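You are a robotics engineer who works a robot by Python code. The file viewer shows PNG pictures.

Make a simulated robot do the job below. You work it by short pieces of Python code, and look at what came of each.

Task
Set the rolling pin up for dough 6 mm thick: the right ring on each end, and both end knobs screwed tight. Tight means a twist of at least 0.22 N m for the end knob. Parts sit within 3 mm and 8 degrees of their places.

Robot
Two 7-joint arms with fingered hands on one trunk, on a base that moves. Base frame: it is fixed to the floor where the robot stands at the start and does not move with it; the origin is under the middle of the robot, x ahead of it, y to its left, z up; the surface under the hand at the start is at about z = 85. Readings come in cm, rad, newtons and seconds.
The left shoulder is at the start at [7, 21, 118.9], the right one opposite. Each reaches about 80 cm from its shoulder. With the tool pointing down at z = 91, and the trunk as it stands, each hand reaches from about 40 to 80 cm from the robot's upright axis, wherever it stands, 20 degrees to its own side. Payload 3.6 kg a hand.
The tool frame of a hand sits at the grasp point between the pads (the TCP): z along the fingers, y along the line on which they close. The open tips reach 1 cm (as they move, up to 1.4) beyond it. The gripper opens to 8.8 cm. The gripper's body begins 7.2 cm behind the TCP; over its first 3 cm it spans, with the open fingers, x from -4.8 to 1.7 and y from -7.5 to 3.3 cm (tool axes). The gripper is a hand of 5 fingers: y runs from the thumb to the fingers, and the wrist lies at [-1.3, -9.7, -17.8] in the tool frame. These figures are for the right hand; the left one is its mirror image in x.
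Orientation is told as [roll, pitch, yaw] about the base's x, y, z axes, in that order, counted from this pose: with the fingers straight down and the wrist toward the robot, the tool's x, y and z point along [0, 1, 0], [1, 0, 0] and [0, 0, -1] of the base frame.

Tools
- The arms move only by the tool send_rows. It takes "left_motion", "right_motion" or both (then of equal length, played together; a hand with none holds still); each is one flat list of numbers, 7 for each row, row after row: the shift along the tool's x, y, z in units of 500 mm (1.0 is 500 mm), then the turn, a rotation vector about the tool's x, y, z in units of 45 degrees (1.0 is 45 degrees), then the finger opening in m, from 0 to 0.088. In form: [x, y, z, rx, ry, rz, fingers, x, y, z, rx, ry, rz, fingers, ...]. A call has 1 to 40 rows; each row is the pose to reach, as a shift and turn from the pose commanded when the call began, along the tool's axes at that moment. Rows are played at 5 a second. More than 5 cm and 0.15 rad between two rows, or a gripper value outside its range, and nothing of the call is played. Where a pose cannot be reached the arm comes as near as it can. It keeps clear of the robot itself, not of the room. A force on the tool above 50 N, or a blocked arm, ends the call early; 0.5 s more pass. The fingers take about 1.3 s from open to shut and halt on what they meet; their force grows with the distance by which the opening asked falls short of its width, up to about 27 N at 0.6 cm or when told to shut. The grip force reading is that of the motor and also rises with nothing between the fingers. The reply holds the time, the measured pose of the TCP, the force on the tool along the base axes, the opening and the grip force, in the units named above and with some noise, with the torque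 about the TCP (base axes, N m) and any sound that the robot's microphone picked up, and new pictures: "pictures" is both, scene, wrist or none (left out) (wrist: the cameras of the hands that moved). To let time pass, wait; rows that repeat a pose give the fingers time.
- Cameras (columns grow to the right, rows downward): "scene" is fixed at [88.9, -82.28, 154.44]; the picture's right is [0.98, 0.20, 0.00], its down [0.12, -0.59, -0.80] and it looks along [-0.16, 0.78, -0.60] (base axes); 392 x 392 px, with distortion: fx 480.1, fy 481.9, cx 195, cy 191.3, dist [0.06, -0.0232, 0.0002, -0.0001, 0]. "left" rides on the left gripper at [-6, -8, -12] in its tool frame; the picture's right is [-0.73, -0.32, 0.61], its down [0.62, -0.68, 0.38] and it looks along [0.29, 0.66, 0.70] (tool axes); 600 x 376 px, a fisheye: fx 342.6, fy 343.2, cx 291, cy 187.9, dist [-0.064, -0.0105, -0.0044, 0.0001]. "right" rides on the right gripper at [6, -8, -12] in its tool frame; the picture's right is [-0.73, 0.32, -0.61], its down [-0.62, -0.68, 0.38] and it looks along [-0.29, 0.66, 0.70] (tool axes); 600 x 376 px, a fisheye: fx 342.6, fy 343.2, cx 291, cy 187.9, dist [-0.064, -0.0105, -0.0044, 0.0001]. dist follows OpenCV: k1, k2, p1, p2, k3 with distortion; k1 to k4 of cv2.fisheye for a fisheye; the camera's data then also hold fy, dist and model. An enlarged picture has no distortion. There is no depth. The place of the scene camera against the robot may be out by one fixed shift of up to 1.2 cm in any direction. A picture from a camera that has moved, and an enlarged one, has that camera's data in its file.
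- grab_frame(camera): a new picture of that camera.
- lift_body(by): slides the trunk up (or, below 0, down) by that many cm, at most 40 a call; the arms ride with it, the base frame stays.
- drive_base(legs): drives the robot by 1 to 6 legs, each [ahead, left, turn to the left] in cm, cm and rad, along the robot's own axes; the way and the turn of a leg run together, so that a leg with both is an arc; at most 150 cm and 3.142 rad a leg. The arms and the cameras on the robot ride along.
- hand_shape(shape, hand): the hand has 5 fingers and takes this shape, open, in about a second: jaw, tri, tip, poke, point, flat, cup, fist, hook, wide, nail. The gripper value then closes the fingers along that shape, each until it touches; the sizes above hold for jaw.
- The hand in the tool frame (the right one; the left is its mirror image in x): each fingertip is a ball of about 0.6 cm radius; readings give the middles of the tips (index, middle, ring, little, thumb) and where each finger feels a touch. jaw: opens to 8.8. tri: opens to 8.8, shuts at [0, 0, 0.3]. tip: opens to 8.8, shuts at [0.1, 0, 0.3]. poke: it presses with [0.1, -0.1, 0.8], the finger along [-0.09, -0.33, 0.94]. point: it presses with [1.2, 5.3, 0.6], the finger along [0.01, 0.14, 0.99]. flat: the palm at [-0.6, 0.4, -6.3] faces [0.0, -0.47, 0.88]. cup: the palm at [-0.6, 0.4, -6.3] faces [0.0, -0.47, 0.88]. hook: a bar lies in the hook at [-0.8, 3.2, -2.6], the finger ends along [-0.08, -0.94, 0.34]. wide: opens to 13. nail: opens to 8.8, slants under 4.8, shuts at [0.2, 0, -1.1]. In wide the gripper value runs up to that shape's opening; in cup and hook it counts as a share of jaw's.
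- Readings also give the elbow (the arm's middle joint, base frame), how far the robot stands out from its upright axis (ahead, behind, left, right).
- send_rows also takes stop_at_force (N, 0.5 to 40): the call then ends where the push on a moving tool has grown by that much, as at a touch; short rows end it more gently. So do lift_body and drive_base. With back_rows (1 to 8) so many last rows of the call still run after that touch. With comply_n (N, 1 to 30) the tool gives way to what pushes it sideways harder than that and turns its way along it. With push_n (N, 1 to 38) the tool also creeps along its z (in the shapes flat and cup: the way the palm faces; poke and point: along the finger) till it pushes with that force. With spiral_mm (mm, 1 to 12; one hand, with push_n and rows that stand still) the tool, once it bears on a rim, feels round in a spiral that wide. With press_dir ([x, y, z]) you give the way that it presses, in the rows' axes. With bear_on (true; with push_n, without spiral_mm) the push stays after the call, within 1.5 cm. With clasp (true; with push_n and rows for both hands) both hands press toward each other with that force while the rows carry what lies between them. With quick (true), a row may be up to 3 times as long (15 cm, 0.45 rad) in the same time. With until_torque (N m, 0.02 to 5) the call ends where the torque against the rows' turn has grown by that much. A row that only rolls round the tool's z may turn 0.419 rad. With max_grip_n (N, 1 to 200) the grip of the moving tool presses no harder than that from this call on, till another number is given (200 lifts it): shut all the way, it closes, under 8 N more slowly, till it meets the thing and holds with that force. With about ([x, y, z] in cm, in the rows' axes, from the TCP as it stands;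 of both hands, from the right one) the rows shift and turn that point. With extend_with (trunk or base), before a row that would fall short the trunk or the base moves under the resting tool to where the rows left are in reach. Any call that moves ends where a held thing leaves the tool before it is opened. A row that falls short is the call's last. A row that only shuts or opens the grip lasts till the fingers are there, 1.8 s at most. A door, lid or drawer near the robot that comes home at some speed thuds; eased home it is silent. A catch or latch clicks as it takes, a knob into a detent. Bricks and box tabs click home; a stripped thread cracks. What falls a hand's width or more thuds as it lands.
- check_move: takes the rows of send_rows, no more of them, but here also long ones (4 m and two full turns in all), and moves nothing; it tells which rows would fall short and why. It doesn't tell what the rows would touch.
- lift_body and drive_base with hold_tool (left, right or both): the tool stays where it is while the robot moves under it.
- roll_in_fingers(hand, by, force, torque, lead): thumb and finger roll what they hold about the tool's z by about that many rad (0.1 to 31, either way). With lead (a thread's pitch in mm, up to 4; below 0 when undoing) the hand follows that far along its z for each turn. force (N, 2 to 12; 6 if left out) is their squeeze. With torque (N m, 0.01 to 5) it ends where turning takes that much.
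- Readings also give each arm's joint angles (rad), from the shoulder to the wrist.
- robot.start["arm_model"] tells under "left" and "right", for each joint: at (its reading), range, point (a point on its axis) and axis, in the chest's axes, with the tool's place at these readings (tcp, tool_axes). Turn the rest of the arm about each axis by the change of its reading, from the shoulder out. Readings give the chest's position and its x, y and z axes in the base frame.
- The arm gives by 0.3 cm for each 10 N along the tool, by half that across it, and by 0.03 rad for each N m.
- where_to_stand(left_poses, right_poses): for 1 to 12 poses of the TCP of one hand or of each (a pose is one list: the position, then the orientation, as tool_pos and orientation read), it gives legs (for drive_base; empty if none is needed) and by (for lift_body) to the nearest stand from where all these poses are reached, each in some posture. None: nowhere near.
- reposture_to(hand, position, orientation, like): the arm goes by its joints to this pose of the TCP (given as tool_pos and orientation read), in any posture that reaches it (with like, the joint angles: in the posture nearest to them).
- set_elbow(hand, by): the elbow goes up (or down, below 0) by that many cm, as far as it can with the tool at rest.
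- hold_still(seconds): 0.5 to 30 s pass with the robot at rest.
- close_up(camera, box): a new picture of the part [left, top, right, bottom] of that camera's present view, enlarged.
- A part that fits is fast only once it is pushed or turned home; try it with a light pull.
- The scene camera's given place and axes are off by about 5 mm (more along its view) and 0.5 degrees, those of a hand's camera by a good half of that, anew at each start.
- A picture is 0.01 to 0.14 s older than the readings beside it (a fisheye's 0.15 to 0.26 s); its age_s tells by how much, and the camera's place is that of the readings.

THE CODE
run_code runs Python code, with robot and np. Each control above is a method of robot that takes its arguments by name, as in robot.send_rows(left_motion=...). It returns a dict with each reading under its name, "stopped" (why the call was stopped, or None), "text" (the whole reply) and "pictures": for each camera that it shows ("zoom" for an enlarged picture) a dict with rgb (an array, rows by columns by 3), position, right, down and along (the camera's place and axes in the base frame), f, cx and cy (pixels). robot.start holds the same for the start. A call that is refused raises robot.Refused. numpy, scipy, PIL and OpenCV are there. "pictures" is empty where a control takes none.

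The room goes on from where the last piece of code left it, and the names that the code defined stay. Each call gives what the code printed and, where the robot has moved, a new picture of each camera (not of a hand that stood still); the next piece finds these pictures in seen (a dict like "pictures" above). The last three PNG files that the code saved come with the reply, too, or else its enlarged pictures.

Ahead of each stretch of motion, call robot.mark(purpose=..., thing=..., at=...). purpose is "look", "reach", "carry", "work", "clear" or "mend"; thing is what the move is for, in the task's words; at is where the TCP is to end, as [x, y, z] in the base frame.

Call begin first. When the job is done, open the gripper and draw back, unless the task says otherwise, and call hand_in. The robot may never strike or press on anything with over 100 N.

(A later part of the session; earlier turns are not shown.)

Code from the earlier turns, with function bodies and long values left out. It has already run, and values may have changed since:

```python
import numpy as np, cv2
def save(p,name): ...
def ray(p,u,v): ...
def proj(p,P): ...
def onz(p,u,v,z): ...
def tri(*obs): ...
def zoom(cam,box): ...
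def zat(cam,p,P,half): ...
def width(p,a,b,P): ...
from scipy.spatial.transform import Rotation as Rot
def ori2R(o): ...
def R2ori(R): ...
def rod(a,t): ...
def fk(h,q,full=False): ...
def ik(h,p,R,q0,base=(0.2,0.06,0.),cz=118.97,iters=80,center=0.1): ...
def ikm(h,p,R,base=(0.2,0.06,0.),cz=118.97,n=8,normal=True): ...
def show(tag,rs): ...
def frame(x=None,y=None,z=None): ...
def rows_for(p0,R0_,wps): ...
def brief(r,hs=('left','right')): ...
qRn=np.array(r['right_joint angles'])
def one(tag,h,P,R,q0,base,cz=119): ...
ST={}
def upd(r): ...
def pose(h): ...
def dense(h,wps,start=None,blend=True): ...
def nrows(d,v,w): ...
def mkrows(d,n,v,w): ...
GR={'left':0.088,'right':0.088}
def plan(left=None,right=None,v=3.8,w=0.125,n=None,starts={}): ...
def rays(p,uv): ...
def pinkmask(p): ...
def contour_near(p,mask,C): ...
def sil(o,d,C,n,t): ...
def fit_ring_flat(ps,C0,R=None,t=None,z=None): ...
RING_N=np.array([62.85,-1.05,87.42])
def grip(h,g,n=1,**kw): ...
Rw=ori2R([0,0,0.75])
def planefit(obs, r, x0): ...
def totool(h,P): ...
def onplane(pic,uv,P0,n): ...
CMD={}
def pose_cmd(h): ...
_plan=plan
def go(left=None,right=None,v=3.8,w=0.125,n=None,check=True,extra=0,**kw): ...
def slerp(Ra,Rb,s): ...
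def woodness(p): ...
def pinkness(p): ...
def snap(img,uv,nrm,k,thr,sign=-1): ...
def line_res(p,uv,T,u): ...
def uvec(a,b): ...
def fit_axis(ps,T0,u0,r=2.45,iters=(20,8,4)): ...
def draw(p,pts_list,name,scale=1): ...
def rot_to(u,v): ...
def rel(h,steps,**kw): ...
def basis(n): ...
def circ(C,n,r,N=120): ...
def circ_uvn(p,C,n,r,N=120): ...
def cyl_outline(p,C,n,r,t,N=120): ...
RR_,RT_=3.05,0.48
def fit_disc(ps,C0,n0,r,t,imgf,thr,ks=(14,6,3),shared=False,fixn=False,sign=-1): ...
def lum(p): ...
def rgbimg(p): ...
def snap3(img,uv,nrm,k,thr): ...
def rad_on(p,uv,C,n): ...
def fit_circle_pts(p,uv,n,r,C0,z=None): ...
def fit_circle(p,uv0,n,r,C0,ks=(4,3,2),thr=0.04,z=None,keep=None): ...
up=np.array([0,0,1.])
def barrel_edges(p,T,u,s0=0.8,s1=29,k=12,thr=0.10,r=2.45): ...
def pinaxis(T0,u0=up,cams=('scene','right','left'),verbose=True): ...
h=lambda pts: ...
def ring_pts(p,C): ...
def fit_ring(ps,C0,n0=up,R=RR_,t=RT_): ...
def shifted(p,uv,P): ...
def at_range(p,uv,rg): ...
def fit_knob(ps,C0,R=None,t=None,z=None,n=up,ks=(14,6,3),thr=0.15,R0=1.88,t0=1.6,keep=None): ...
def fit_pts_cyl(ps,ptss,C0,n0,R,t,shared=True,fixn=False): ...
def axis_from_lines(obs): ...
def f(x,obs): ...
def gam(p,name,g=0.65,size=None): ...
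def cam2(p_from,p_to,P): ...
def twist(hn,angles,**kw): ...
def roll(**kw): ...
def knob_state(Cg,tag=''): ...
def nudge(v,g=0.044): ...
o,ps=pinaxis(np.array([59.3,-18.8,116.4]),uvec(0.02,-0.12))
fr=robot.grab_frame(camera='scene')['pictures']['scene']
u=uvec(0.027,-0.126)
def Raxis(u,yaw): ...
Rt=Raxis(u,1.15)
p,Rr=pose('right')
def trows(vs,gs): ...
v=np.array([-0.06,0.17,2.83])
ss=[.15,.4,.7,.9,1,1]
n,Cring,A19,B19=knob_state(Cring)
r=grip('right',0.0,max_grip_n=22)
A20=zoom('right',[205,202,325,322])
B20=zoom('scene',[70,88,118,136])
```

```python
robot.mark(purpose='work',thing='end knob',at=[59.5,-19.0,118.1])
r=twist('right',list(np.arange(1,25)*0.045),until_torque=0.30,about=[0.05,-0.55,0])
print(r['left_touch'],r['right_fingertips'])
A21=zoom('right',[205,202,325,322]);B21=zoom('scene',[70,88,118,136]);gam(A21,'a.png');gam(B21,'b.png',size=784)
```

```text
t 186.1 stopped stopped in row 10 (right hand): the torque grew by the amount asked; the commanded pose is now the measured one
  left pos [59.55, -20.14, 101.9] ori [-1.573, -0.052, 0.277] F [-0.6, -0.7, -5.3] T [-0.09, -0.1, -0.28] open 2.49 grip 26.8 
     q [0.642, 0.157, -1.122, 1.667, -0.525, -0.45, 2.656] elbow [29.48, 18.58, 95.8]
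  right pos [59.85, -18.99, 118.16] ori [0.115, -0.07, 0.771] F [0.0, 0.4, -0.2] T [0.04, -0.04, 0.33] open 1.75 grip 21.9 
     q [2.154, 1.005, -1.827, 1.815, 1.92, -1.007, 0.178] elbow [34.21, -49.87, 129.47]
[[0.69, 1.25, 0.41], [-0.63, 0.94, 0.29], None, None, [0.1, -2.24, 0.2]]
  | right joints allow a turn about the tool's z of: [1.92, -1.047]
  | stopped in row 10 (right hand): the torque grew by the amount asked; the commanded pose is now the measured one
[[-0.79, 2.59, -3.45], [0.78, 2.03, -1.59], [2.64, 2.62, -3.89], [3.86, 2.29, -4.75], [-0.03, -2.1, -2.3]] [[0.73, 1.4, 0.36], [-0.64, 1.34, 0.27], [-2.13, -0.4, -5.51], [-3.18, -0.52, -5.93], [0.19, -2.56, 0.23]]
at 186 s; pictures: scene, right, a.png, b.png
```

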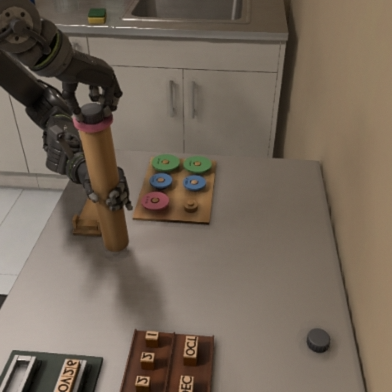

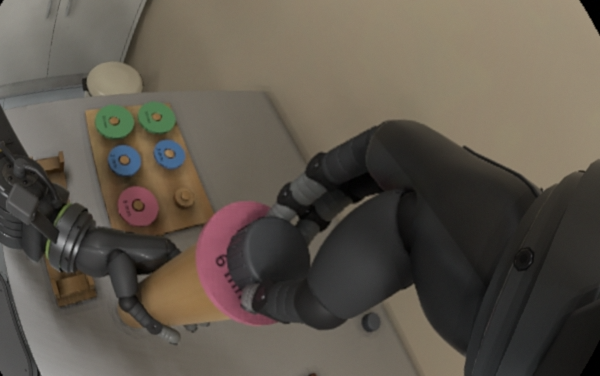

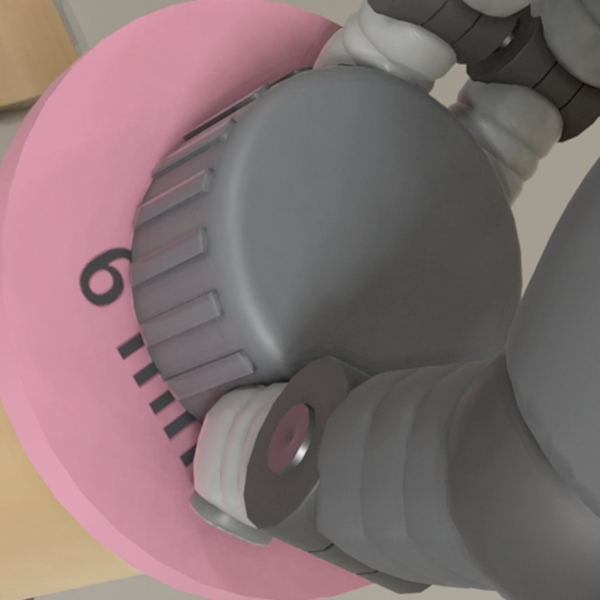

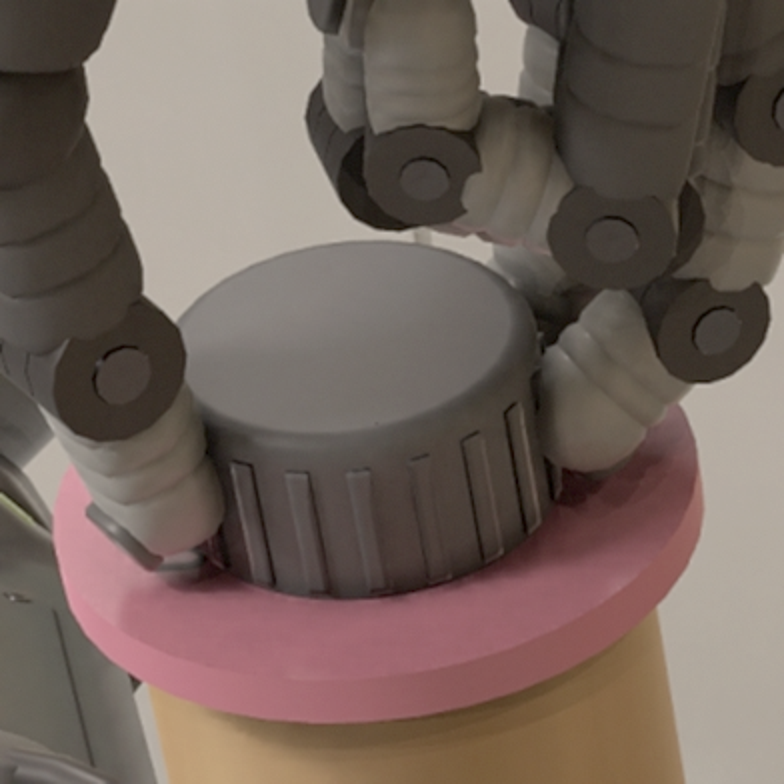

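```python
robot.mark(purpose='clear',thing='end knob',at=[61,-28,123])
r=grip('right',0.06)
p,Rr=pose('right');CMD['right']=None
r=go(right=[(p+u*4.2,Rr,0.07),([61,-28,123],ori2R([0,0,0.75]),0.078)],v=2.5)
o,ps=pinaxis(np.array([59.4,-18.8,116.4]),u,cams=('left',))
B22=zoom('scene',[70,88,118,136]);gam(B22,'a.png',size=784);gam(ps['left'],'b.png',0.8)
pl,Rl=pose('left');x=o['left'];u1=uvec(x[2],x[3]);T1=np.array([x[0],x[1],116.4]);cpin=T1-15*u1
u_t=Rl.T@u1;c_t=Rl.T@(cpin-pl);print('pin axis in left tool',u_t,'centre',c_t)
def Lflip(psi):
    # second end up: u_t -> -z ; tool z heading psi
    Rn=frame(x=[0,0,1],z=[np.cos(psi),np.sin(psi),0]);return rot_to(Rn@u_t,[0,0,-1])@Rn
base1=(6.3,-7.2,0.115)
for psi in (-0.3,0,0.3):
    Re=Lflip(psi);q=one(f'wait {psi}','left',np.array([53,15,108])-Re@c_t,Re,[0.7,0.5,-1,1.9,0,-0.3,-0.7],base1)
for psi in (-0.6,-0.3,0):
    Re=Lflip(psi);q=one(f'W2 {psi}','left',np.array([77,-21,102])-Re@c_t,Re,[0.7,0.5,-1,1.9,0,-0.3,-0.7],(27,-20,0.12))
```

```text
t 187.9 stopped None
  right pos [59.71, -18.89, 118.28] ori [0.115, -0.068, 0.761] F [-0.3, -0.2, 1.3] T [0.01, -0.01, -0.01] open 6.04 grip 0.0 
     q [2.157, 1.004, -1.829, 1.817, 1.913, -1.007, 0.192] elbow [34.35, -49.55, 129.27]
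   tips [[0.65, 3.58, 0.42], [-0.77, 3.57, 0.4], [-2.14, -0.62, -4.75], [-3.13, -0.74, -5.43], [-0.02, -3.73, 0.16]]
   left_touch: [[-0.87, 2.59, -3.47], [0.85, 2.1, -1.74], [2.64, 2.53, -3.94], [4.05, 2.19, -4.68], [-0.04, -2.15, -2.32]]
t 189.8 stopped None
  right pos [61.12, -28.08, 123.02] ori [0.002, 0.0, 0.749] F [-0.8, -0.1, -0.2] T [0.04, -0.01, 0.03] open 7.7 grip 0.0 
     q [2.248, 1.066, -1.798, 1.639, 1.948, -1.267, -0.037] elbow [32.15, -51.11, 130.32]
left [59.082, -18.785, 0.025, -0.122] 116 0.002
pin axis in left tool [-0.99  0.04  0.13] centre [ 0.41  0.01 -3.18]
  wait -0.3      [ 1.37  1.29 -1.61  2.08  0.01  0.27 -0.17] err 0.0 m 0.44 elb [ 18.15  44.26 116.65]
  wait 0         [ 0.77  1.26 -0.98  2.26  0.39 -0.21 -0.62] err 0.0 m 0.26 elb [ 16.58  43.83 111.79]
  wait 0.3       [ 0.49  1.07 -0.69  2.38  0.11 -0.68 -0.5 ] err 0.0 m 0.13 elb [ 17.31  41.4  105.62]
  W2 -0.6        [ 1.32  0.58 -1.7   1.77  0.3   0.16 -0.54] err 0.0 m 0.74 elb [ 55.51  19.17 111.96]
  W2 -0.3        [ 0.95  0.55 -1.31  1.93  0.3  -0.31 -0.77] err 0.0 m 0.58 elb [ 52.19  18.12 103.64]
  W2 0           [ 0.68  0.4  -1.08  2.02 -0.03 -0.69 -0.72] err 0.0 m 0.5 elb [49.37 13.46 97.15]
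at 190 s; pictures: scene, right, a.png, b.png
```

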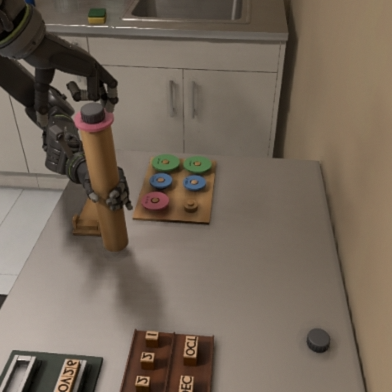

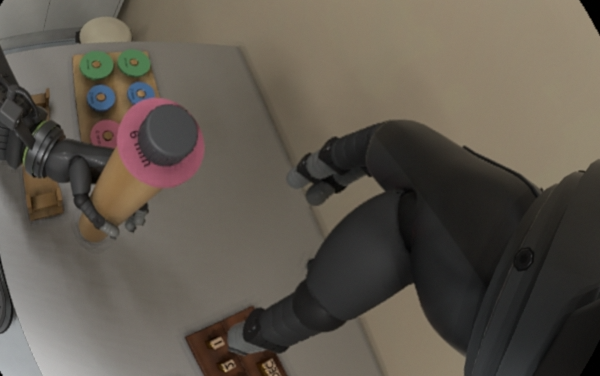

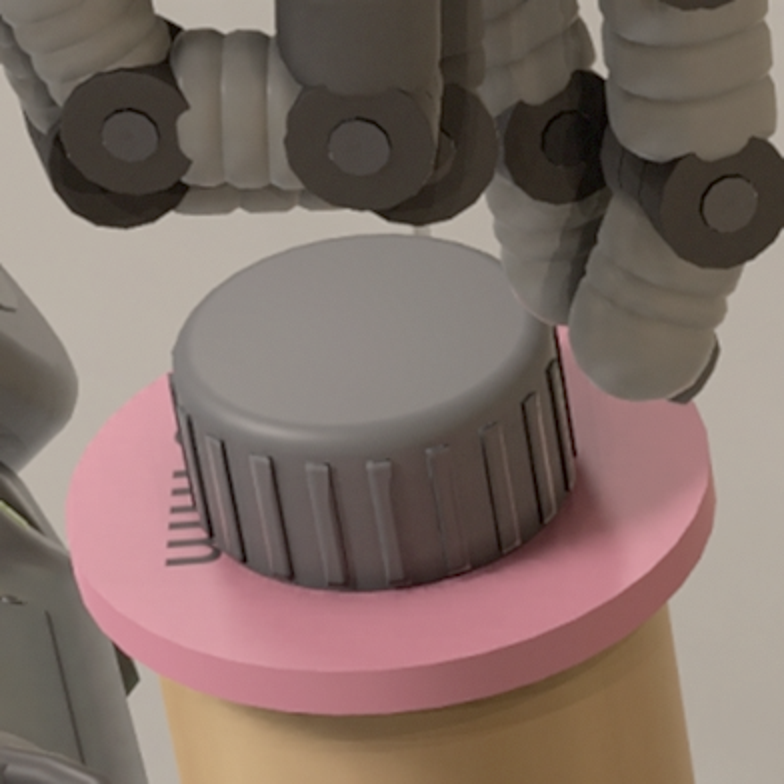

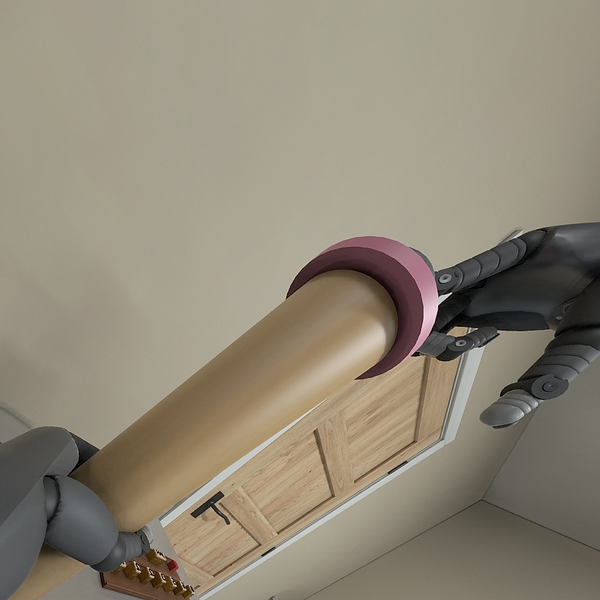

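```python
def fkW(hn,q):
    p,R=fk(hn,q);Cx=np.array(ST['chest axes']).T;return np.array(ST['chest position'])+Cx@p,Cx@R
q0=np.array(ST['left_joint angles']);Re=Lflip(-0.3);Cw=np.array([56,14,109.])
q1=ik('left',Cw-Re@c_t,Re,[1.2,1.0,-1.5,2,0,0,-0.3],base1,119.3)['q'];print(q1)
pl,Rl=pose('left');c0=pl+Rl@c_t
wp=[(c0+[0,0.3,3]-Rl@c_t,Rl,0.0)]
for s,c in((0.1,[58.6,-13,107.5]),(0.25,[58,-7,109]),(0.45,[57.5,0,109]),(0.65,[57,6,109]),(0.85,[56.4,11,109])):
    Ri=fkW('left',q0+(q1-q0)*s)[1];wp.append((np.array(c)-Ri@c_t,Ri,0.0))
wp.append((Cw-Re@c_t,Re,0.0))
d=dense('left',wp)
for i in np.linspace(0,len(d[2])-1,16).astype(int):
    Ri=d[3][int(i)].as_matrix();c=d[2][i]+Ri@c_t
    print('c',c,'knob end',c+Ri@u_t*17.2,'bare end',c-Ri@u_t*16.6,'cam',d[2][i]+Ri@[-6,-8,-12],round(Rot.from_matrix(Rl.T@Ri).magnitude(),2))
m=_plan(left=wp,v=2.6,w=0.115);print(len(m['left_motion'])//7,robot.check_move(**m)['text'])
```

```text
[ 1.31  1.19 -1.5   1.98 -0.21  0.27  0.06]
c [ 58.71 -16.96 101.52] knob end [ 59.14 -19.05 118.58] bare end [ 58.31 -14.95  85.04] cam [ 48.24 -10.82 107.48] 0.0
c [ 58.69 -15.37 105.55] knob end [ 57.77 -19.   122.33] bare end [ 59.58 -11.86  89.35] cam [ 47.86  -9.6  111.24] 0.12
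c [ 58.6  -13.13 107.3 ] knob end [ 55.35 -19.31 123.02] bare end [61.75 -7.17 92.13] cam [ 47.19  -7.92 112.37] 0.33
c [ 58.41 -10.64 108.09] knob end [ 52.92 -19.05 122.05] bare end [63.7  -2.52 94.62] cam [ 46.48  -5.86 112.34] 0.54
c [ 58.14  -8.12 108.72] knob end [ 50.62 -18.41 120.28] bare end [65.4   1.81 97.57] cam [ 45.8   -3.64 112.01] 0.76
c [ 57.94  -5.73 109.04] knob end [ 48.72 -17.38 117.7 ] bare end [ 66.84   5.51 100.67] cam [ 45.32  -1.37 111.23] 0.97
c [ 57.8   -3.43 109.07] knob end [ 47.28 -15.92 114.46] bare end [ 67.95   8.63 103.86] cam [ 45.05   0.99 110.1 ] 1.18
c [ 57.61  -1.16 109.04] knob end [ 46.26 -13.94 110.92] bare end [ 68.56  11.18 107.22] cam [ 44.9    3.49 108.92] 1.39
c [ 57.42   1.04 109.04] knob end [ 45.76 -11.48 107.29] bare end [ 68.68  13.12 110.74] cam [ 44.94   6.1  107.77] 1.6
c [ 57.25   3.12 109.08] knob end [ 45.81  -8.6  103.81] bare end [ 68.29  14.42 114.16] cam [ 45.18   8.74 106.73] 1.81
c [ 57.07   5.2  109.04] knob end [ 46.4   -5.24 100.48] bare end [ 67.37  15.26 117.29] cam [ 45.57  11.53 105.78] 2.02
c [ 56.85   7.11 109.04] knob end [47.48 -1.65 97.58] bare end [ 65.89  15.56 120.1 ] cam [ 46.09  14.25 105.01] 2.23
c [ 56.62   8.97 109.06] knob end [49.05  2.22 95.16] bare end [ 63.92  15.48 122.47] cam [ 46.75  16.99 104.45] 2.44
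c [ 56.41  10.82 109.01] knob end [51.02  6.29 93.32] bare end [ 61.61  15.19 124.16] cam [ 47.52  19.75 104.1 ] 2.65
c [ 56.18  12.4  109.02] knob end [53.37 10.12 92.2 ] bare end [ 58.9   14.6  125.24] cam [ 48.38  22.22 103.96] 2.86
c [ 56.  14. 109.] knob end [56.  14.  91.8] bare end [ 56.   14.  125.6] cam [ 49.32  24.69 104.08] 3.07
30 every row is in reach
left fingertips at the last pose, as now bent (base frame): [[58.6, 11.5, 107.5], [58.8, 12.3, 108.9], [58.8, 11.8, 110.3], [57.0, 9.5, 111.6], [59.3, 14.4, 108.0]]
at 190 s; pictures: scene
```

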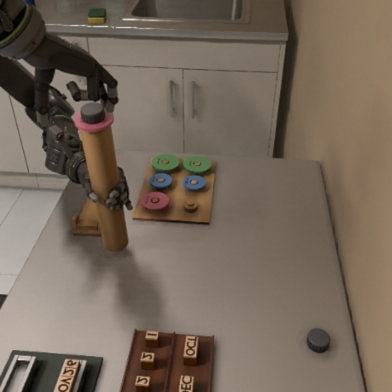

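```python
robot.mark(purpose='carry',thing='rolling pin',at=[float(v) for v in wp[-1][0]])
CMD['left']=None
r=go(left=wp,v=2.6,w=0.115,extra=1);print(r['left_touch'])
assert sum(t is not None for t in r['left_touch'])>=3
Rring=ori2R([0,0,0.7])
robot.mark(purpose='reach',thing='6 mm ring',at=[62.85,-1.05,87.3])
r=go(right=[([62,-14,108],Rring,0.078),([62.85,-2.5,97],Rring,0.078),([62.85,-1.05,93.3],Rring,0.076)],extra=1)
fr=robot.grab_frame(camera='right')['pictures']['right'];A23=zat('right',fr,RING_N,62)
print(fit_ring_flat([A23],RING_N,z=87.42),fit_ring_flat([A23],RING_N,R=3.05,t=0.48))
```

```text
t 197.1 stopped None
  left pos [58.98, 13.19, 108.04] ori [1.445, 0.041, -1.871] F [-0.2, -0.7, -4.0] T [-0.02, -0.13, 0.0] open 2.52 grip 27.3 
     q [0.703, 1.084, -0.766, 1.99, -0.997, 0.429, 0.705] elbow [19.39, 41.63, 108.66]
[[-0.69, 2.59, -3.57], [0.96, 2.07, -1.64], [2.56, 2.45, -3.99], None, [0.05, -2.22, -2.29]]
t 201.2 stopped None
  right pos [62.99, -1.28, 93.34] ori [-0.002, -0.002, 0.701] F [-0.3, -0.4, 0.7] T [0.04, -0.03, -0.01] open 7.5 grip 0.1 
     q [1.726, 0.396, -2.039, 1.62, 1.145, -0.67, 0.929] elbow [45.43, -33.11, 122.63]
(array([62.9 , -1.16, 84.89,  3.06,  0.48]), 0.013) (array([62.88, -1.16, 87.45,  3.1 ,  0.45]), 0.013)
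at 201 s; pictures: scene, right, left, 228_zoom.png
```

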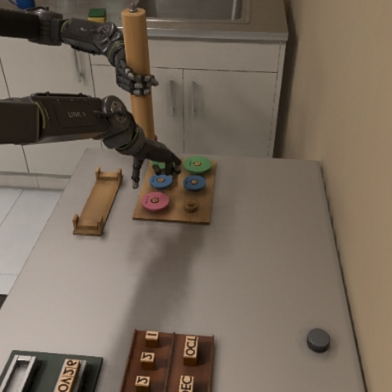

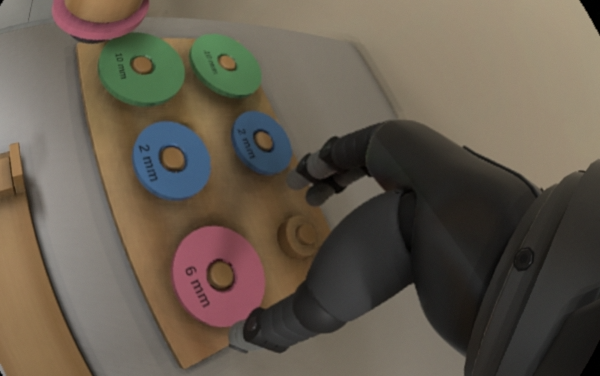

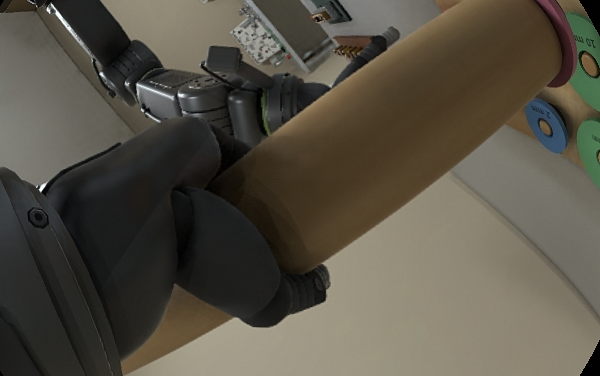

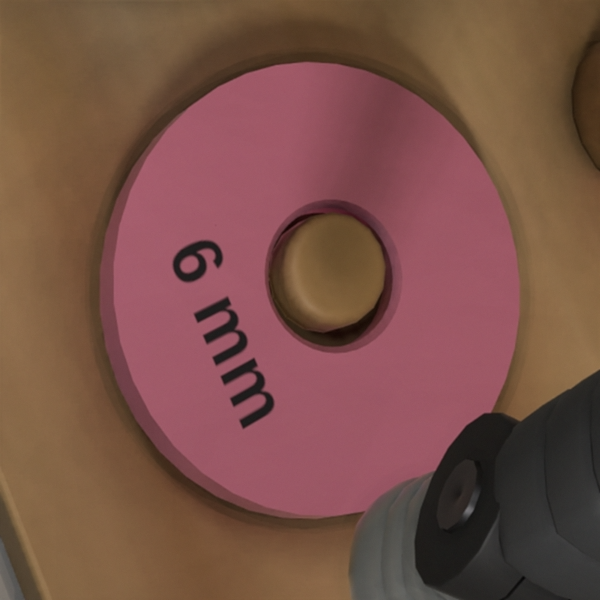

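```python
CMD['right']=None
r=go(right=[([62.87,-1.14,87.38],Rring,0.074)],v=1.6)
r=grip('right',0.0,max_grip_n=8)
assert sum(t is not None for t in r['right_touch'])==3
robot.mark(purpose='carry',thing='6 mm ring',at=[55,-23,124])
p,Rr=pose_cmd('right')
r=go(right=[(p+[0,0,2.5],Rr,0.0)],v=1.0);print(r['right_touch'])
base2=(27,-20,0.12);W2=np.array([77,-21.])
print(ST['robot x, y, heading'],ST['chest position'])
for yw in (0.4,0.6): one(f'knob2 {yw}','right',[99.1,-29.3,86.2],ori2R([0,0,yw]),qRn,base2,119.3)
for b in ((24,-19,0.12),(25,-19,0.12),(24,-19,0.2)): one(f'knob2 {b}','right',[99.1,-29.3,86.2],ori2R([0,0,0.5]),qRn,b,119.3)
```

```text
t 203.0 stopped None
  right pos [63.02, -0.97, 87.28] ori [-0.002, 0.003, 0.704] F [-0.4, 0.3, 0.2] T [0.01, 0.02, 0.0] open 7.3 grip 0.2 
     q [1.583, 0.365, -2.047, 1.541, 0.995, -0.627, 0.99] elbow [46.07, -32.4, 118.21]
t 204.7 stopped None
  right pos [63.01, -1.02, 87.28] ori [-0.002, 0.003, 0.704] F [-1.5, -1.3, -0.4] T [0.02, 0.0, -0.02] open 5.27 grip 8.7 
     q [1.583, 0.365, -2.047, 1.543, 0.995, -0.627, 0.99] elbow [45.75, -32.57, 118.55]
   tips [[0.87, 3.44, 0.3], [-0.9, 3.22, 0.34], [-2.07, -0.65, -5.06], [-2.94, -0.68, -5.5], [0.02, -3.34, 0.17]]
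   left_touch: [[-0.75, 2.58, -3.54], [0.67, 2.08, -1.52], [2.58, 2.51, -3.97], -, [-0.11, -2.21, -2.24]]
   right_touch: [[0.66, 3.13, 0.02], [-0.56, 3.11, -0.2], -, -, [0.12, -2.88, 0.24]]
t 206.4 stopped None
  right pos [62.82, -1.07, 89.71] ori [-0.002, 0.003, 0.704] F [-0.7, 1.1, -0.6] T [-0.02, -0.01, 0.02] open 5.17 grip 8.5 
     q [1.623, 0.379, -2.04, 1.573, 1.031, -0.644, 0.976] elbow [45.81, -32.92, 120.18]
[[0.7, 3.08, -0.02], [-0.63, 3.16, -0.21], None, None, [0.08, -2.79, 0.2]]
[6.25, -7.08, 0.108] [6.43, -7.17, 120.1]
  knob2 0.4      [ 1.21  0.41 -1.34  0.84  1.16 -0.77  0.19] err 0.0 m 0.64 elb [ 64.67 -46.44 109.58]
  knob2 0.6      [ 1.2   0.39 -1.29  0.73  1.37 -0.78 -0.22] err 0.0 m 0.64 elb [ 64.82 -45.64 109.53]
  knob2 (24, -19, 0.12) [ 1.27  0.14 -1.14  0.19  1.43 -0.75 -0.49] err 0.12 m 0.16 elb [ 62.87 -37.   111.47]
  knob2 (25, -19, 0.12) [ 1.22  0.29 -1.25  0.53  1.36 -0.76 -0.24] err 0.0 m 0.5 elb [ 63.39 -41.84 110.03]
  knob2 (24, -19, 0.2) [ 1.2   0.43 -1.25  0.64  1.35 -0.76 -0.18] err 0.0 m 0.6 elb [ 63.66 -42.98 109.87]
at 206 s; pictures: scene, right
```

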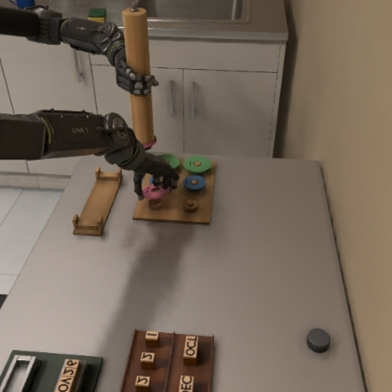

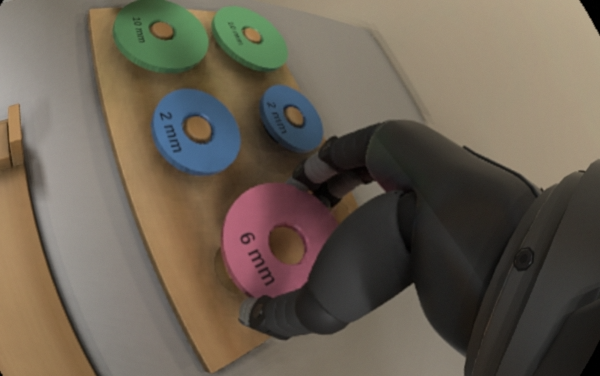

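```python
robot.mark(purpose='carry',thing='6 mm ring',at=[78.5,-23,125])
r=go(right=[([62,-4,97],Rring,0.0),([59,-10.5,125],Rw,0.0)])
print(r['right_touch'])
r=upd(robot.drive_base(legs=[[18.1,-15.0,0.02]]));CMD['left']=CMD['right']=None
brief(r);print(r['robot x, y, heading'],r['chest position'],r['right_touch'],r['left_touch'])
A24=zoom('right',[205,170,355,320]);B24=zat('scene',r['pictures']['scene'],r['right_tool_pos'],38)
```

```text
t 209.4 stopped None
  right pos [59.14, -10.24, 124.8] ori [0.003, 0.0, 0.746] F [0.2, -0.2, 0.2] T [-0.03, 0.03, 0.0] open 4.99 grip 8.2 
     q [2.22, 0.688, -1.724, 1.669, 1.861, -1.178, 0.389] elbow [37.87, -42.32, 135.17]
[[0.71, 3.23, -0.18], [-0.53, 3.27, -0.59], None, None, [0.15, -2.69, 0.21]]
t 212.0 stopped None
  left pos [77.94, 1.78, 108.07] ori [1.447, 0.038, -1.846] F [0.9, 0.1, -4.8] T [-0.02, -0.17, -0.02] open 2.57 grip 26.8 
     q [0.691, 1.082, -0.764, 1.988, -0.993, 0.426, 0.693] elbow [37.86, 29.3, 109.01]
  right pos [78.75, -21.78, 124.95] ori [0.001, -0.001, 0.769] F [-0.5, -0.2, 0.5] T [-0.01, 0.0, 0.03] open 4.99 grip 7.8 
     q [2.22, 0.688, -1.724, 1.669, 1.861, -1.178, 0.389] elbow [58.08, -54.09, 135.49]
[25.5, -19.83, 0.137] [25.85, -19.82, 120.19] [[0.72, 3.24, -0.19], None, None, None, [0.12, -2.7, 0.16]] [[-0.71, 2.57, -3.42], [0.61, 2.16, -1.5], [2.57, 2.48, -4.02], [3.82, 2.24, -4.82], [-0.12, -2.2, -2.28]]
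at 212 s; pictures: scene, right, left, 239_zoom.png, 240_zoom.png
```

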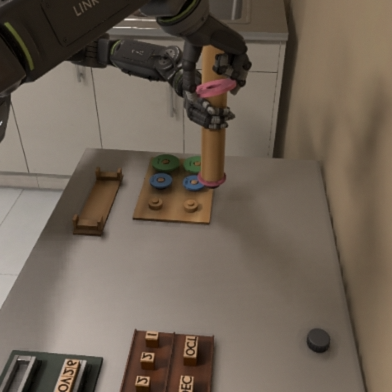

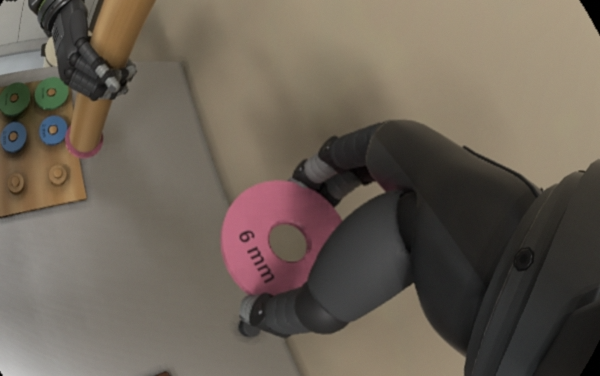

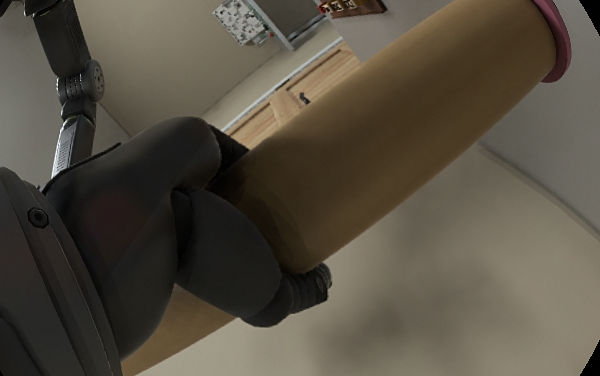

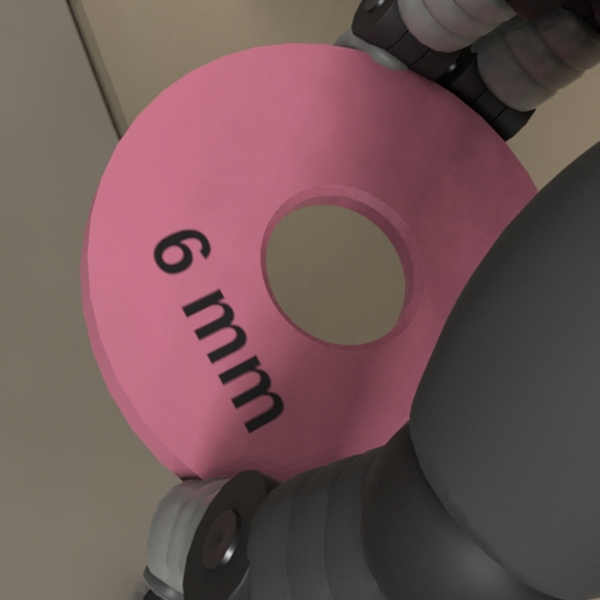

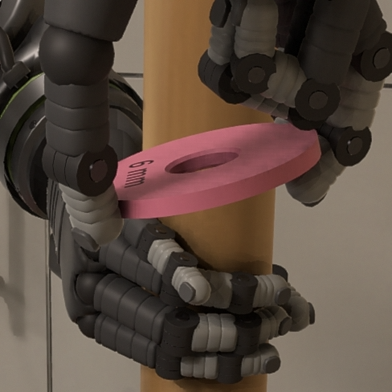

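```python
pR,RRt=pose('right')
n,Cs_,E,e=fit_ring([A24,B24],pR+RRt@[0,0.2,-0.4],uvec(-0.2,0.0));print(np.round(n,3).tolist(),Cs_,e,'tool n',RRt.T@n,'tool C',RRt.T@(Cs_[0]-pR))
for p,e,c,nm,s in zip([A24,B24],E,Cs_,'ab',(1,2)): draw(p,[e,proj(p,circ(c,n,RR_,60)),proj(p,circ(c,n,1.05,30))],nm+'.png',s)
pl,Rl=pose('left');uu=-Rl@u_t;cc=pl+Rl@c_t
E24=zoom('left',[250,0,590,300]);x,E,e=fit_axis([E24],cc+15*uu,uu,iters=(22,10,4));print(np.round(x,3).tolist(),e,len(E[0]),'expected',cc+15*uu,uu)
u2=uvec(x[2],x[3]);T2=np.array([x[0],x[1],(cc+15*uu)[2]]);u_t=-Rl.T@u2;c_t=Rl.T@(T2-15*u2-pl);print(u_t,c_t)
print(ST['right_fingertips'])
```

```text
[-0.269, 0.136, 0.954] [[ 78.86 -21.56 125.5 ]
 [ 79.2  -23.39 126.81]] 0.00744623984335302 tool n [ 0.29 -0.1  -0.95] tool C [ 0.08  0.24 -0.55]
[75.529, 2.132, 0.021, -0.011, 2.45] 0.01128261081905002 113 expected [ 74.92   2.64 123.87] [-0.  0.  1.]
[-0.99  0.03  0.1 ] [ 0.46  0.21 -2.85]
[[0.64, 3.39, 0.31], [-0.8, 2.98, 0.29], [-2.06, -0.39, -5.55], [-3.1, -0.55, -5.92], [0.02, -3.17, 0.23]]
at 212 s; pictures: a.png, b.png
```

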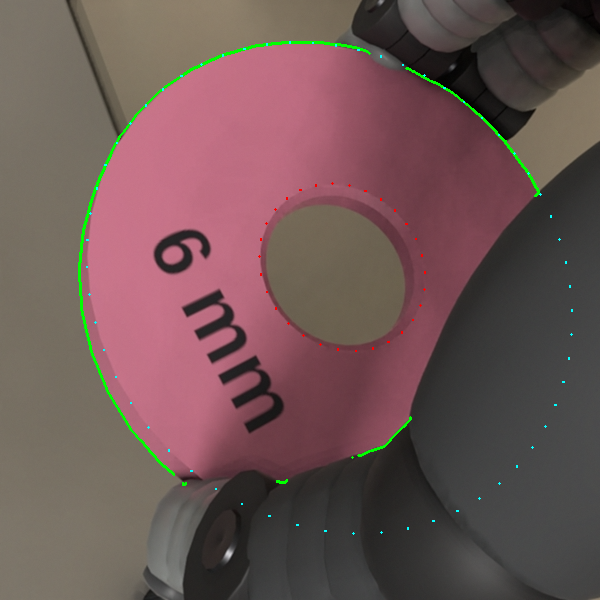

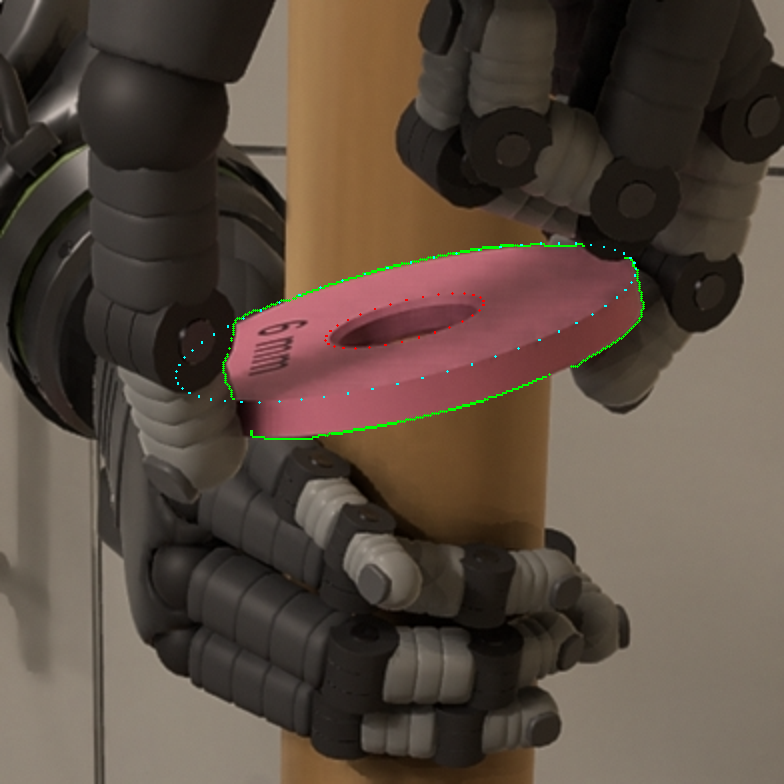

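```python
n_t=RRt.T@n;C_t=RRt.T@(Cs_[0]-pR)
base2=(25.85,-19.8,0.139);qRn=np.array(ST['right_joint angles'])
def Rlevel(yaw,n_t,u=up):
    Rn=ori2R([0,0,yaw]);return rot_to(Rn@n_t,u)@Rn
for yw in(0.3,0.5,0.75):
    for z in(124.5,117.5): one(f'{yw} {z}','right',np.array([77.5,-21,z])-Rlevel(yw,n_t)@C_t,Rlevel(yw,n_t),qRn,base2,120.2)
Rr2=Rlevel(0.55,n_t);Re=Lflip(-0.5)
pl,Rl=pose('left')
wl=[(np.array([76,-8,105.3])-slerp(Rl,Re,0.5)@c_t,slerp(Rl,Re,0.5),0.0),(np.array([77,-21,103.8])-Re@c_t,Re,0.0),(np.array([77,-21,102.8])-Re@c_t,Re,0.0)]
wr=[(np.array([78.7,-21.5,125.5])-Rr2@C_t,Rr2,0.0)]
m=_plan(left=wl,right=wr,v=2.4,w=0.1);print(robot.check_move(**m)['text'])
```

```text
0.3 124.5      [ 2.28  0.7  -1.83  1.73  1.88 -1.14  0.97] err 0.0 m 0.27 elb [ 57.22 -54.46 136.17]
  0.3 117.5      [ 2.12  0.76 -1.81  1.87  1.69 -1.07  1.08] err 0.0 m 0.34 elb [ 58.72 -55.72 132.38]
  0.5 124.5      [ 2.22  0.71 -1.78  1.67  1.98 -1.15  0.7 ] err 0.0 m 0.27 elb [ 57.97 -54.55 135.  ]
  0.5 117.5      [ 2.06  0.77 -1.75  1.81  1.8  -1.06  0.79] err 0.0 m 0.35 elb [ 59.22 -55.91 131.08]
  0.75 124.5     [ 2.17  0.69 -1.75  1.57  2.12 -1.18  0.36] err 0.0 m 0.23 elb [ 58.89 -53.95 134.13]
  0.75 117.5     [ 2.    0.76 -1.71  1.71  1.96 -1.08  0.42] err 0.0 m 0.33 elb [ 59.95 -55.43 130.11]
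every row is in reach
left fingertips at the last pose, as now bent (base frame): [[78.8, -23.5, 101.5], [79.1, -22.8, 102.7], [79.1, -23.2, 104.2], [76.1, -26.0, 105.6], [80.2, -21.0, 101.9]]
right fingertips at the last pose, as now bent (base frame): [[80.7, -19.2, 124.5], [81.1, -20.6, 124.1], [80.3, -24.6, 129.6], [80.8, -25.6, 129.7], [75.7, -23.2, 125.0]]
at 212 s; pictures: scene
```

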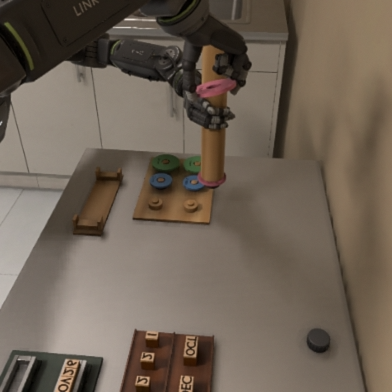

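```python
robot.mark(purpose='carry',thing='rolling pin',at=[float(v) for v in wl[-1][0]])
r=go(left=wl,right=wr,v=2.4,w=0.1,extra=2);print(r['right_touch'],r['left_touch'],r.get('left_mean force'))
o,ps=pinaxis(np.array([77,-21,117.8]))
gam(ps['scene'],'a.png',0.8,700);gam(ps['right'],'b.png',0.8);gam(ps['left'],'c.png',0.8)
```

```text
t 216.2 stopped None
  left pos [79.4, -22.09, 101.66] ori [1.469, 0.031, -2.073] F [0.2, 0.0, -4.2] T [-0.09, -0.12, -0.01] open 2.52 grip 26.5 
     q [0.927, 0.522, -1.232, 1.777, -1.426, 0.243, 0.916] elbow [50.4, 17.49, 104.13]
  right pos [78.42, -21.59, 124.88] ori [0.292, 0.098, 0.565] F [0.6, -0.4, 0.4] T [0.04, 0.02, 0.01] open 4.93 grip 8.1 
     q [2.176, 0.702, -1.705, 1.593, 1.993, -1.208, 0.606] elbow [58.64, -54.34, 134.25]
[[0.76, 3.16, -0.22], [-0.39, 3.18, -0.74], None, None, [-0.02, -2.68, 0.21]] [[-0.67, 2.65, -3.57], [0.81, 2.14, -1.7], [2.65, 2.6, -3.86], [3.77, 2.13, -4.74], [0.0, -2.2, -2.4]] [0.18, -0.24, -3.79]
scene [76.972, -22.362, -0.002, -0.056] 177 0.021
right [-255.196, 625.873, 15.322, -30.175] 0 nan
left [76.253, -19.896, -0.03, 0.039] 101 0.001
at 216 s; pictures: scene, right, left, a.png, b.png, c.png
```

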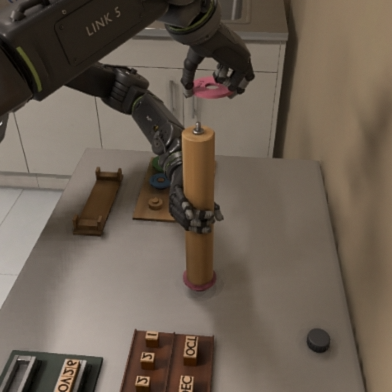

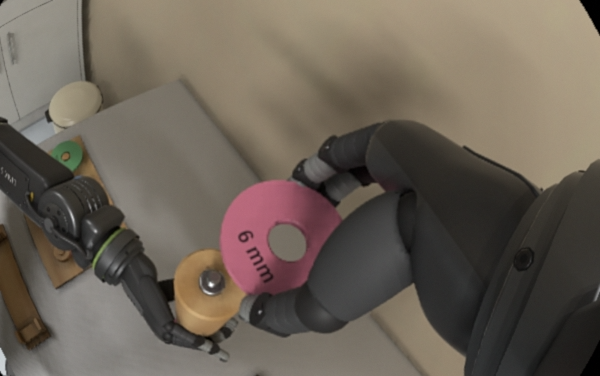

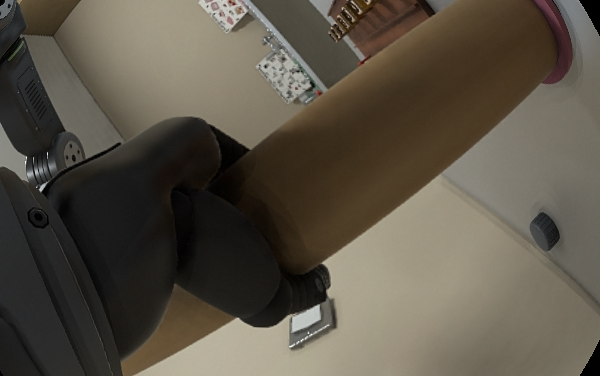

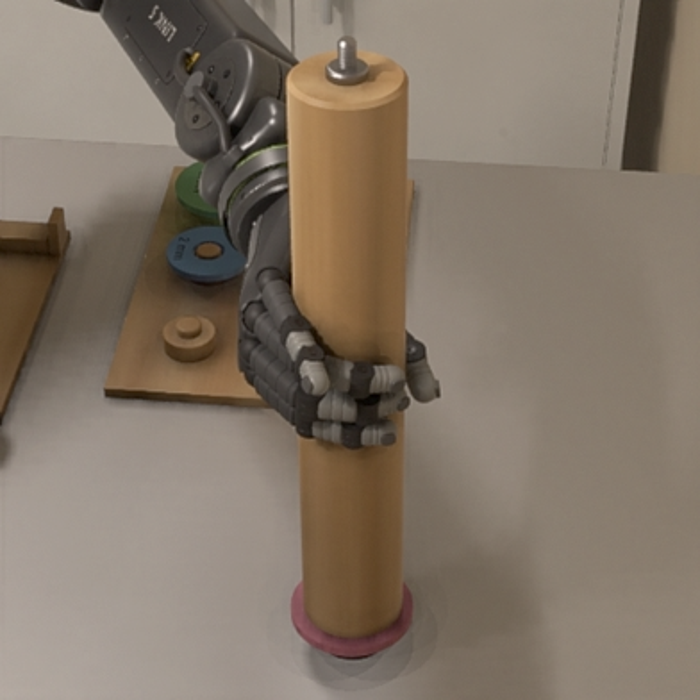

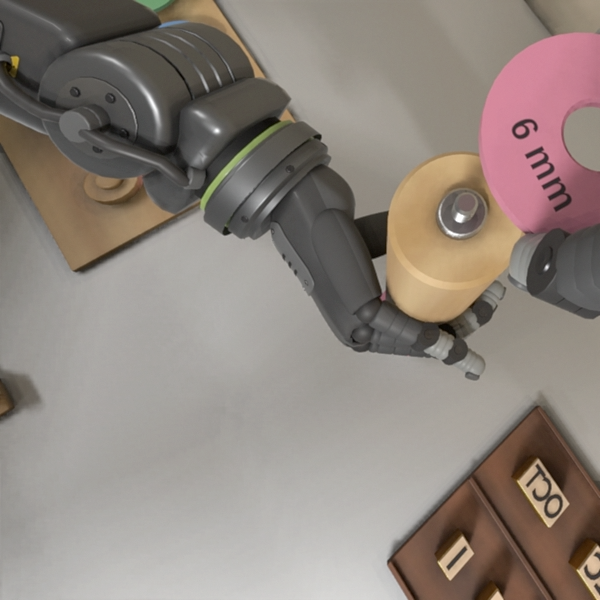

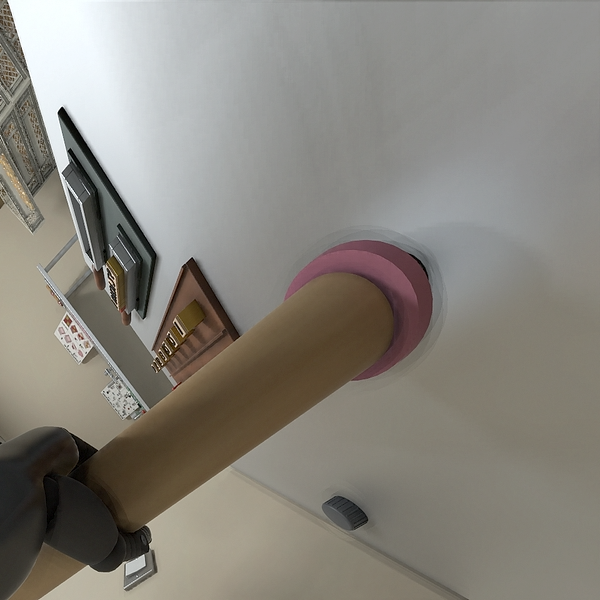

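```python
fr=robot.grab_frame(camera='scene')['pictures']['scene']
Bt=zoom('scene',[165,70,245,150]);Bb=zoom('scene',[175,255,225,305]);At=zoom('right',[160,190,320,350])
gam(At,'a.png',0.9);gam(Bt,'b.png',0.9,784);gam(Bb,'c.png',0.7,784)
nb,Cb,E,e=fit_ring([ps['left']],np.array([77,-21,87.8]));print('bottom ring (left cam)',nb,Cb,e)
print(fit_pts_cyl([ps['left']],[E[0]],Cb[0],uvec(-0.02,0.03),RR_,RT_,fixn=True)[1])
```

```text
bottom ring (left cam) [-0.02  0.04  1.  ] [[ 77.09 -21.02  87.12]] 0.007335008031003953
[[ 77.09 -21.01  87.11]]
at 216 s; pictures: a.png, b.png, c.png
```

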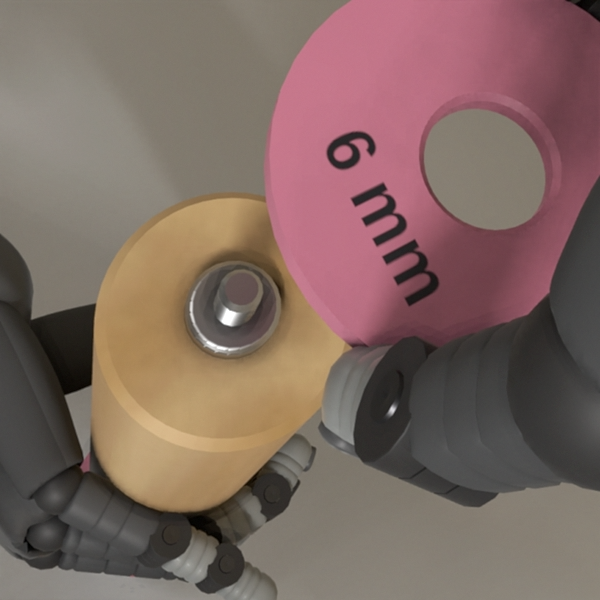

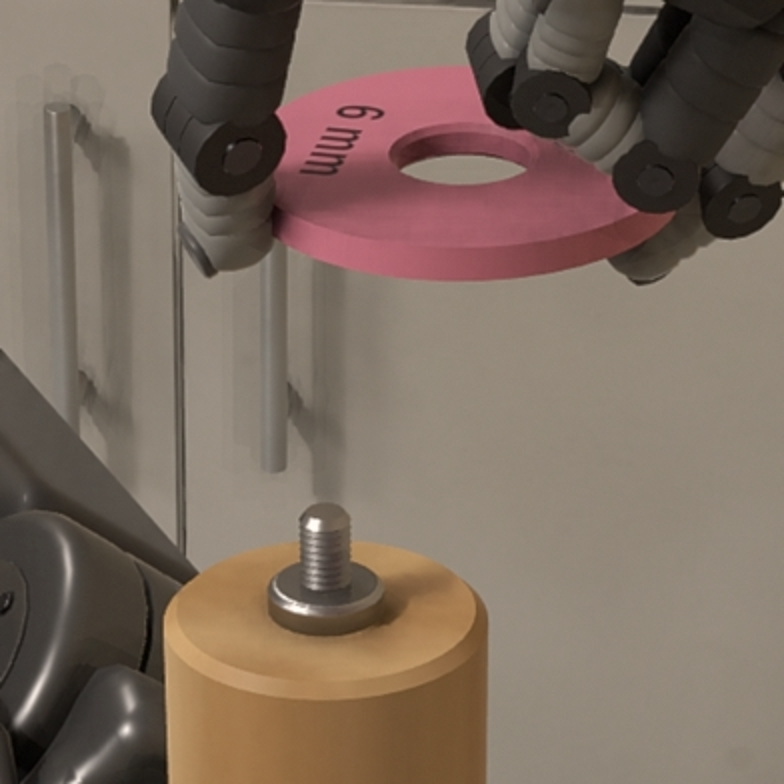

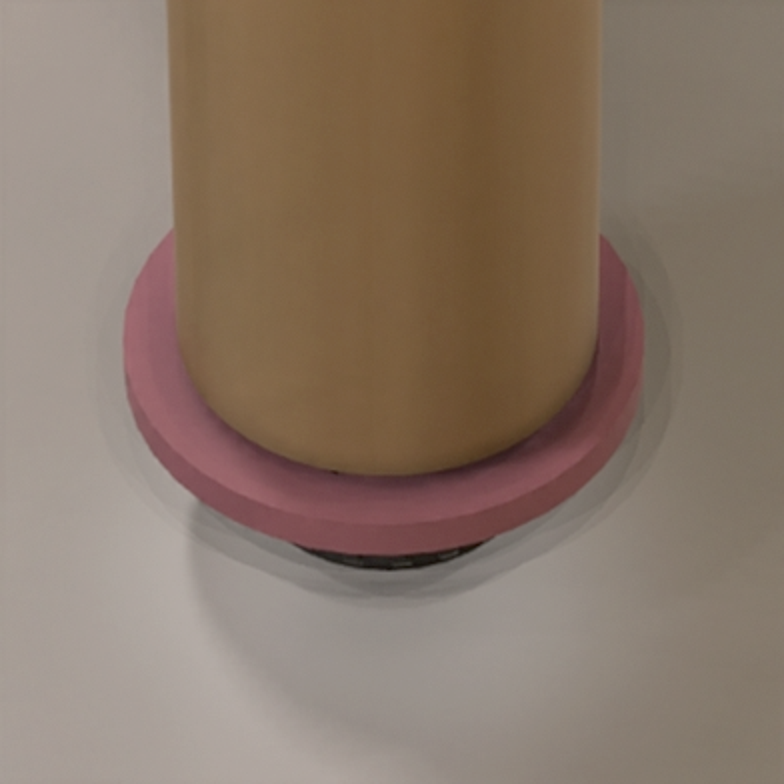

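```python
xo,Eo,e=fit_circle(At,[(220,193),(170,207),(120,250),(95,310),(100,375),(130,420),(200,451),(260,444),(310,410)],uvec(-0.025,0.035),2.45,[76.3,-20,117.3],ks=(3,2));print('outer',xo,e)
print('lean',(xo-Cb[0])/(xo-Cb[0])[2],xo-Cb[0])
Bs=shifted(Bt,h([326,615]),xo+[0,0,0.17]);print('scene shift',Bs['position']-Bt['position'])
print('bottom by scene',onz(dict(Bb,position=Bs['position']),*h([385,335]),87.5),onz(dict(Bb,position=Bs['position']),*h([385,335]),87.2))
draw(At,[Eo],'a.png')
```

```text
outer [ 76.62 -20.33 117.4 ] 0.003423057983424904
lean [-0.02  0.02  1.  ] [-0.47  0.69 30.29]
scene shift [ 0.03 -0.01 -0.03]
bottom by scene [ 77.19 -21.28  87.5 ] [ 77.14 -21.01  87.2 ]
at 216 s; pictures: a.png
```

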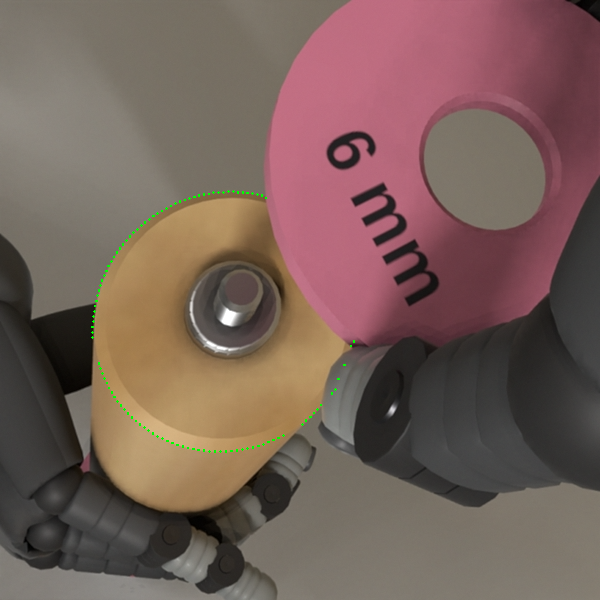

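```python
rv=Rot.from_matrix(rot_to([-0.02,0.03,1],up)).as_rotvec();c=np.array([77.1,-21,85.4])
pl,Rl=pose_cmd('left')
steps=[([0,0,0],rv*s,c) for s in (0.3,0.7,1,1,1,1,1,1)]
r=rel('left',steps,push_n=6,press_dir=[float(v) for v in Rl.T@[0,0,-1]]);print(r.get('left_mean force'),r['left_touch'],r['right_touch'])
Bt=zoom('scene',[165,70,245,150]);At=zoom('right',[160,190,320,350]);Ar=zoom('right',[205,170,355,320])
gam(At,'a.png',0.9);gam(Bt,'b.png',0.9,784)
```

```text
t 218.0 stopped None
  left pos [79.9, -22.6, 101.62] ori [1.433, 0.047, -2.075] F [-0.2, -0.2, 1.7] T [-0.17, 0.15, 0.05] open 2.53 grip 27.3 
     q [0.995, 0.515, -1.297, 1.761, -1.506, 0.234, 1.052] elbow [51.65, 17.41, 105.37]
[0.06, -0.55, 2.16] [[-0.75, 2.61, -3.5], [0.95, 2.13, -1.75], [2.63, 2.52, -4.03], [3.86, 2.09, -4.88], [-0.07, -2.21, -2.4]] [[0.75, 3.2, -0.32], [-0.53, 3.15, -0.69], None, None, [0.11, -2.72, 0.16]]
at 218 s; pictures: scene, left, a.png, b.png
```

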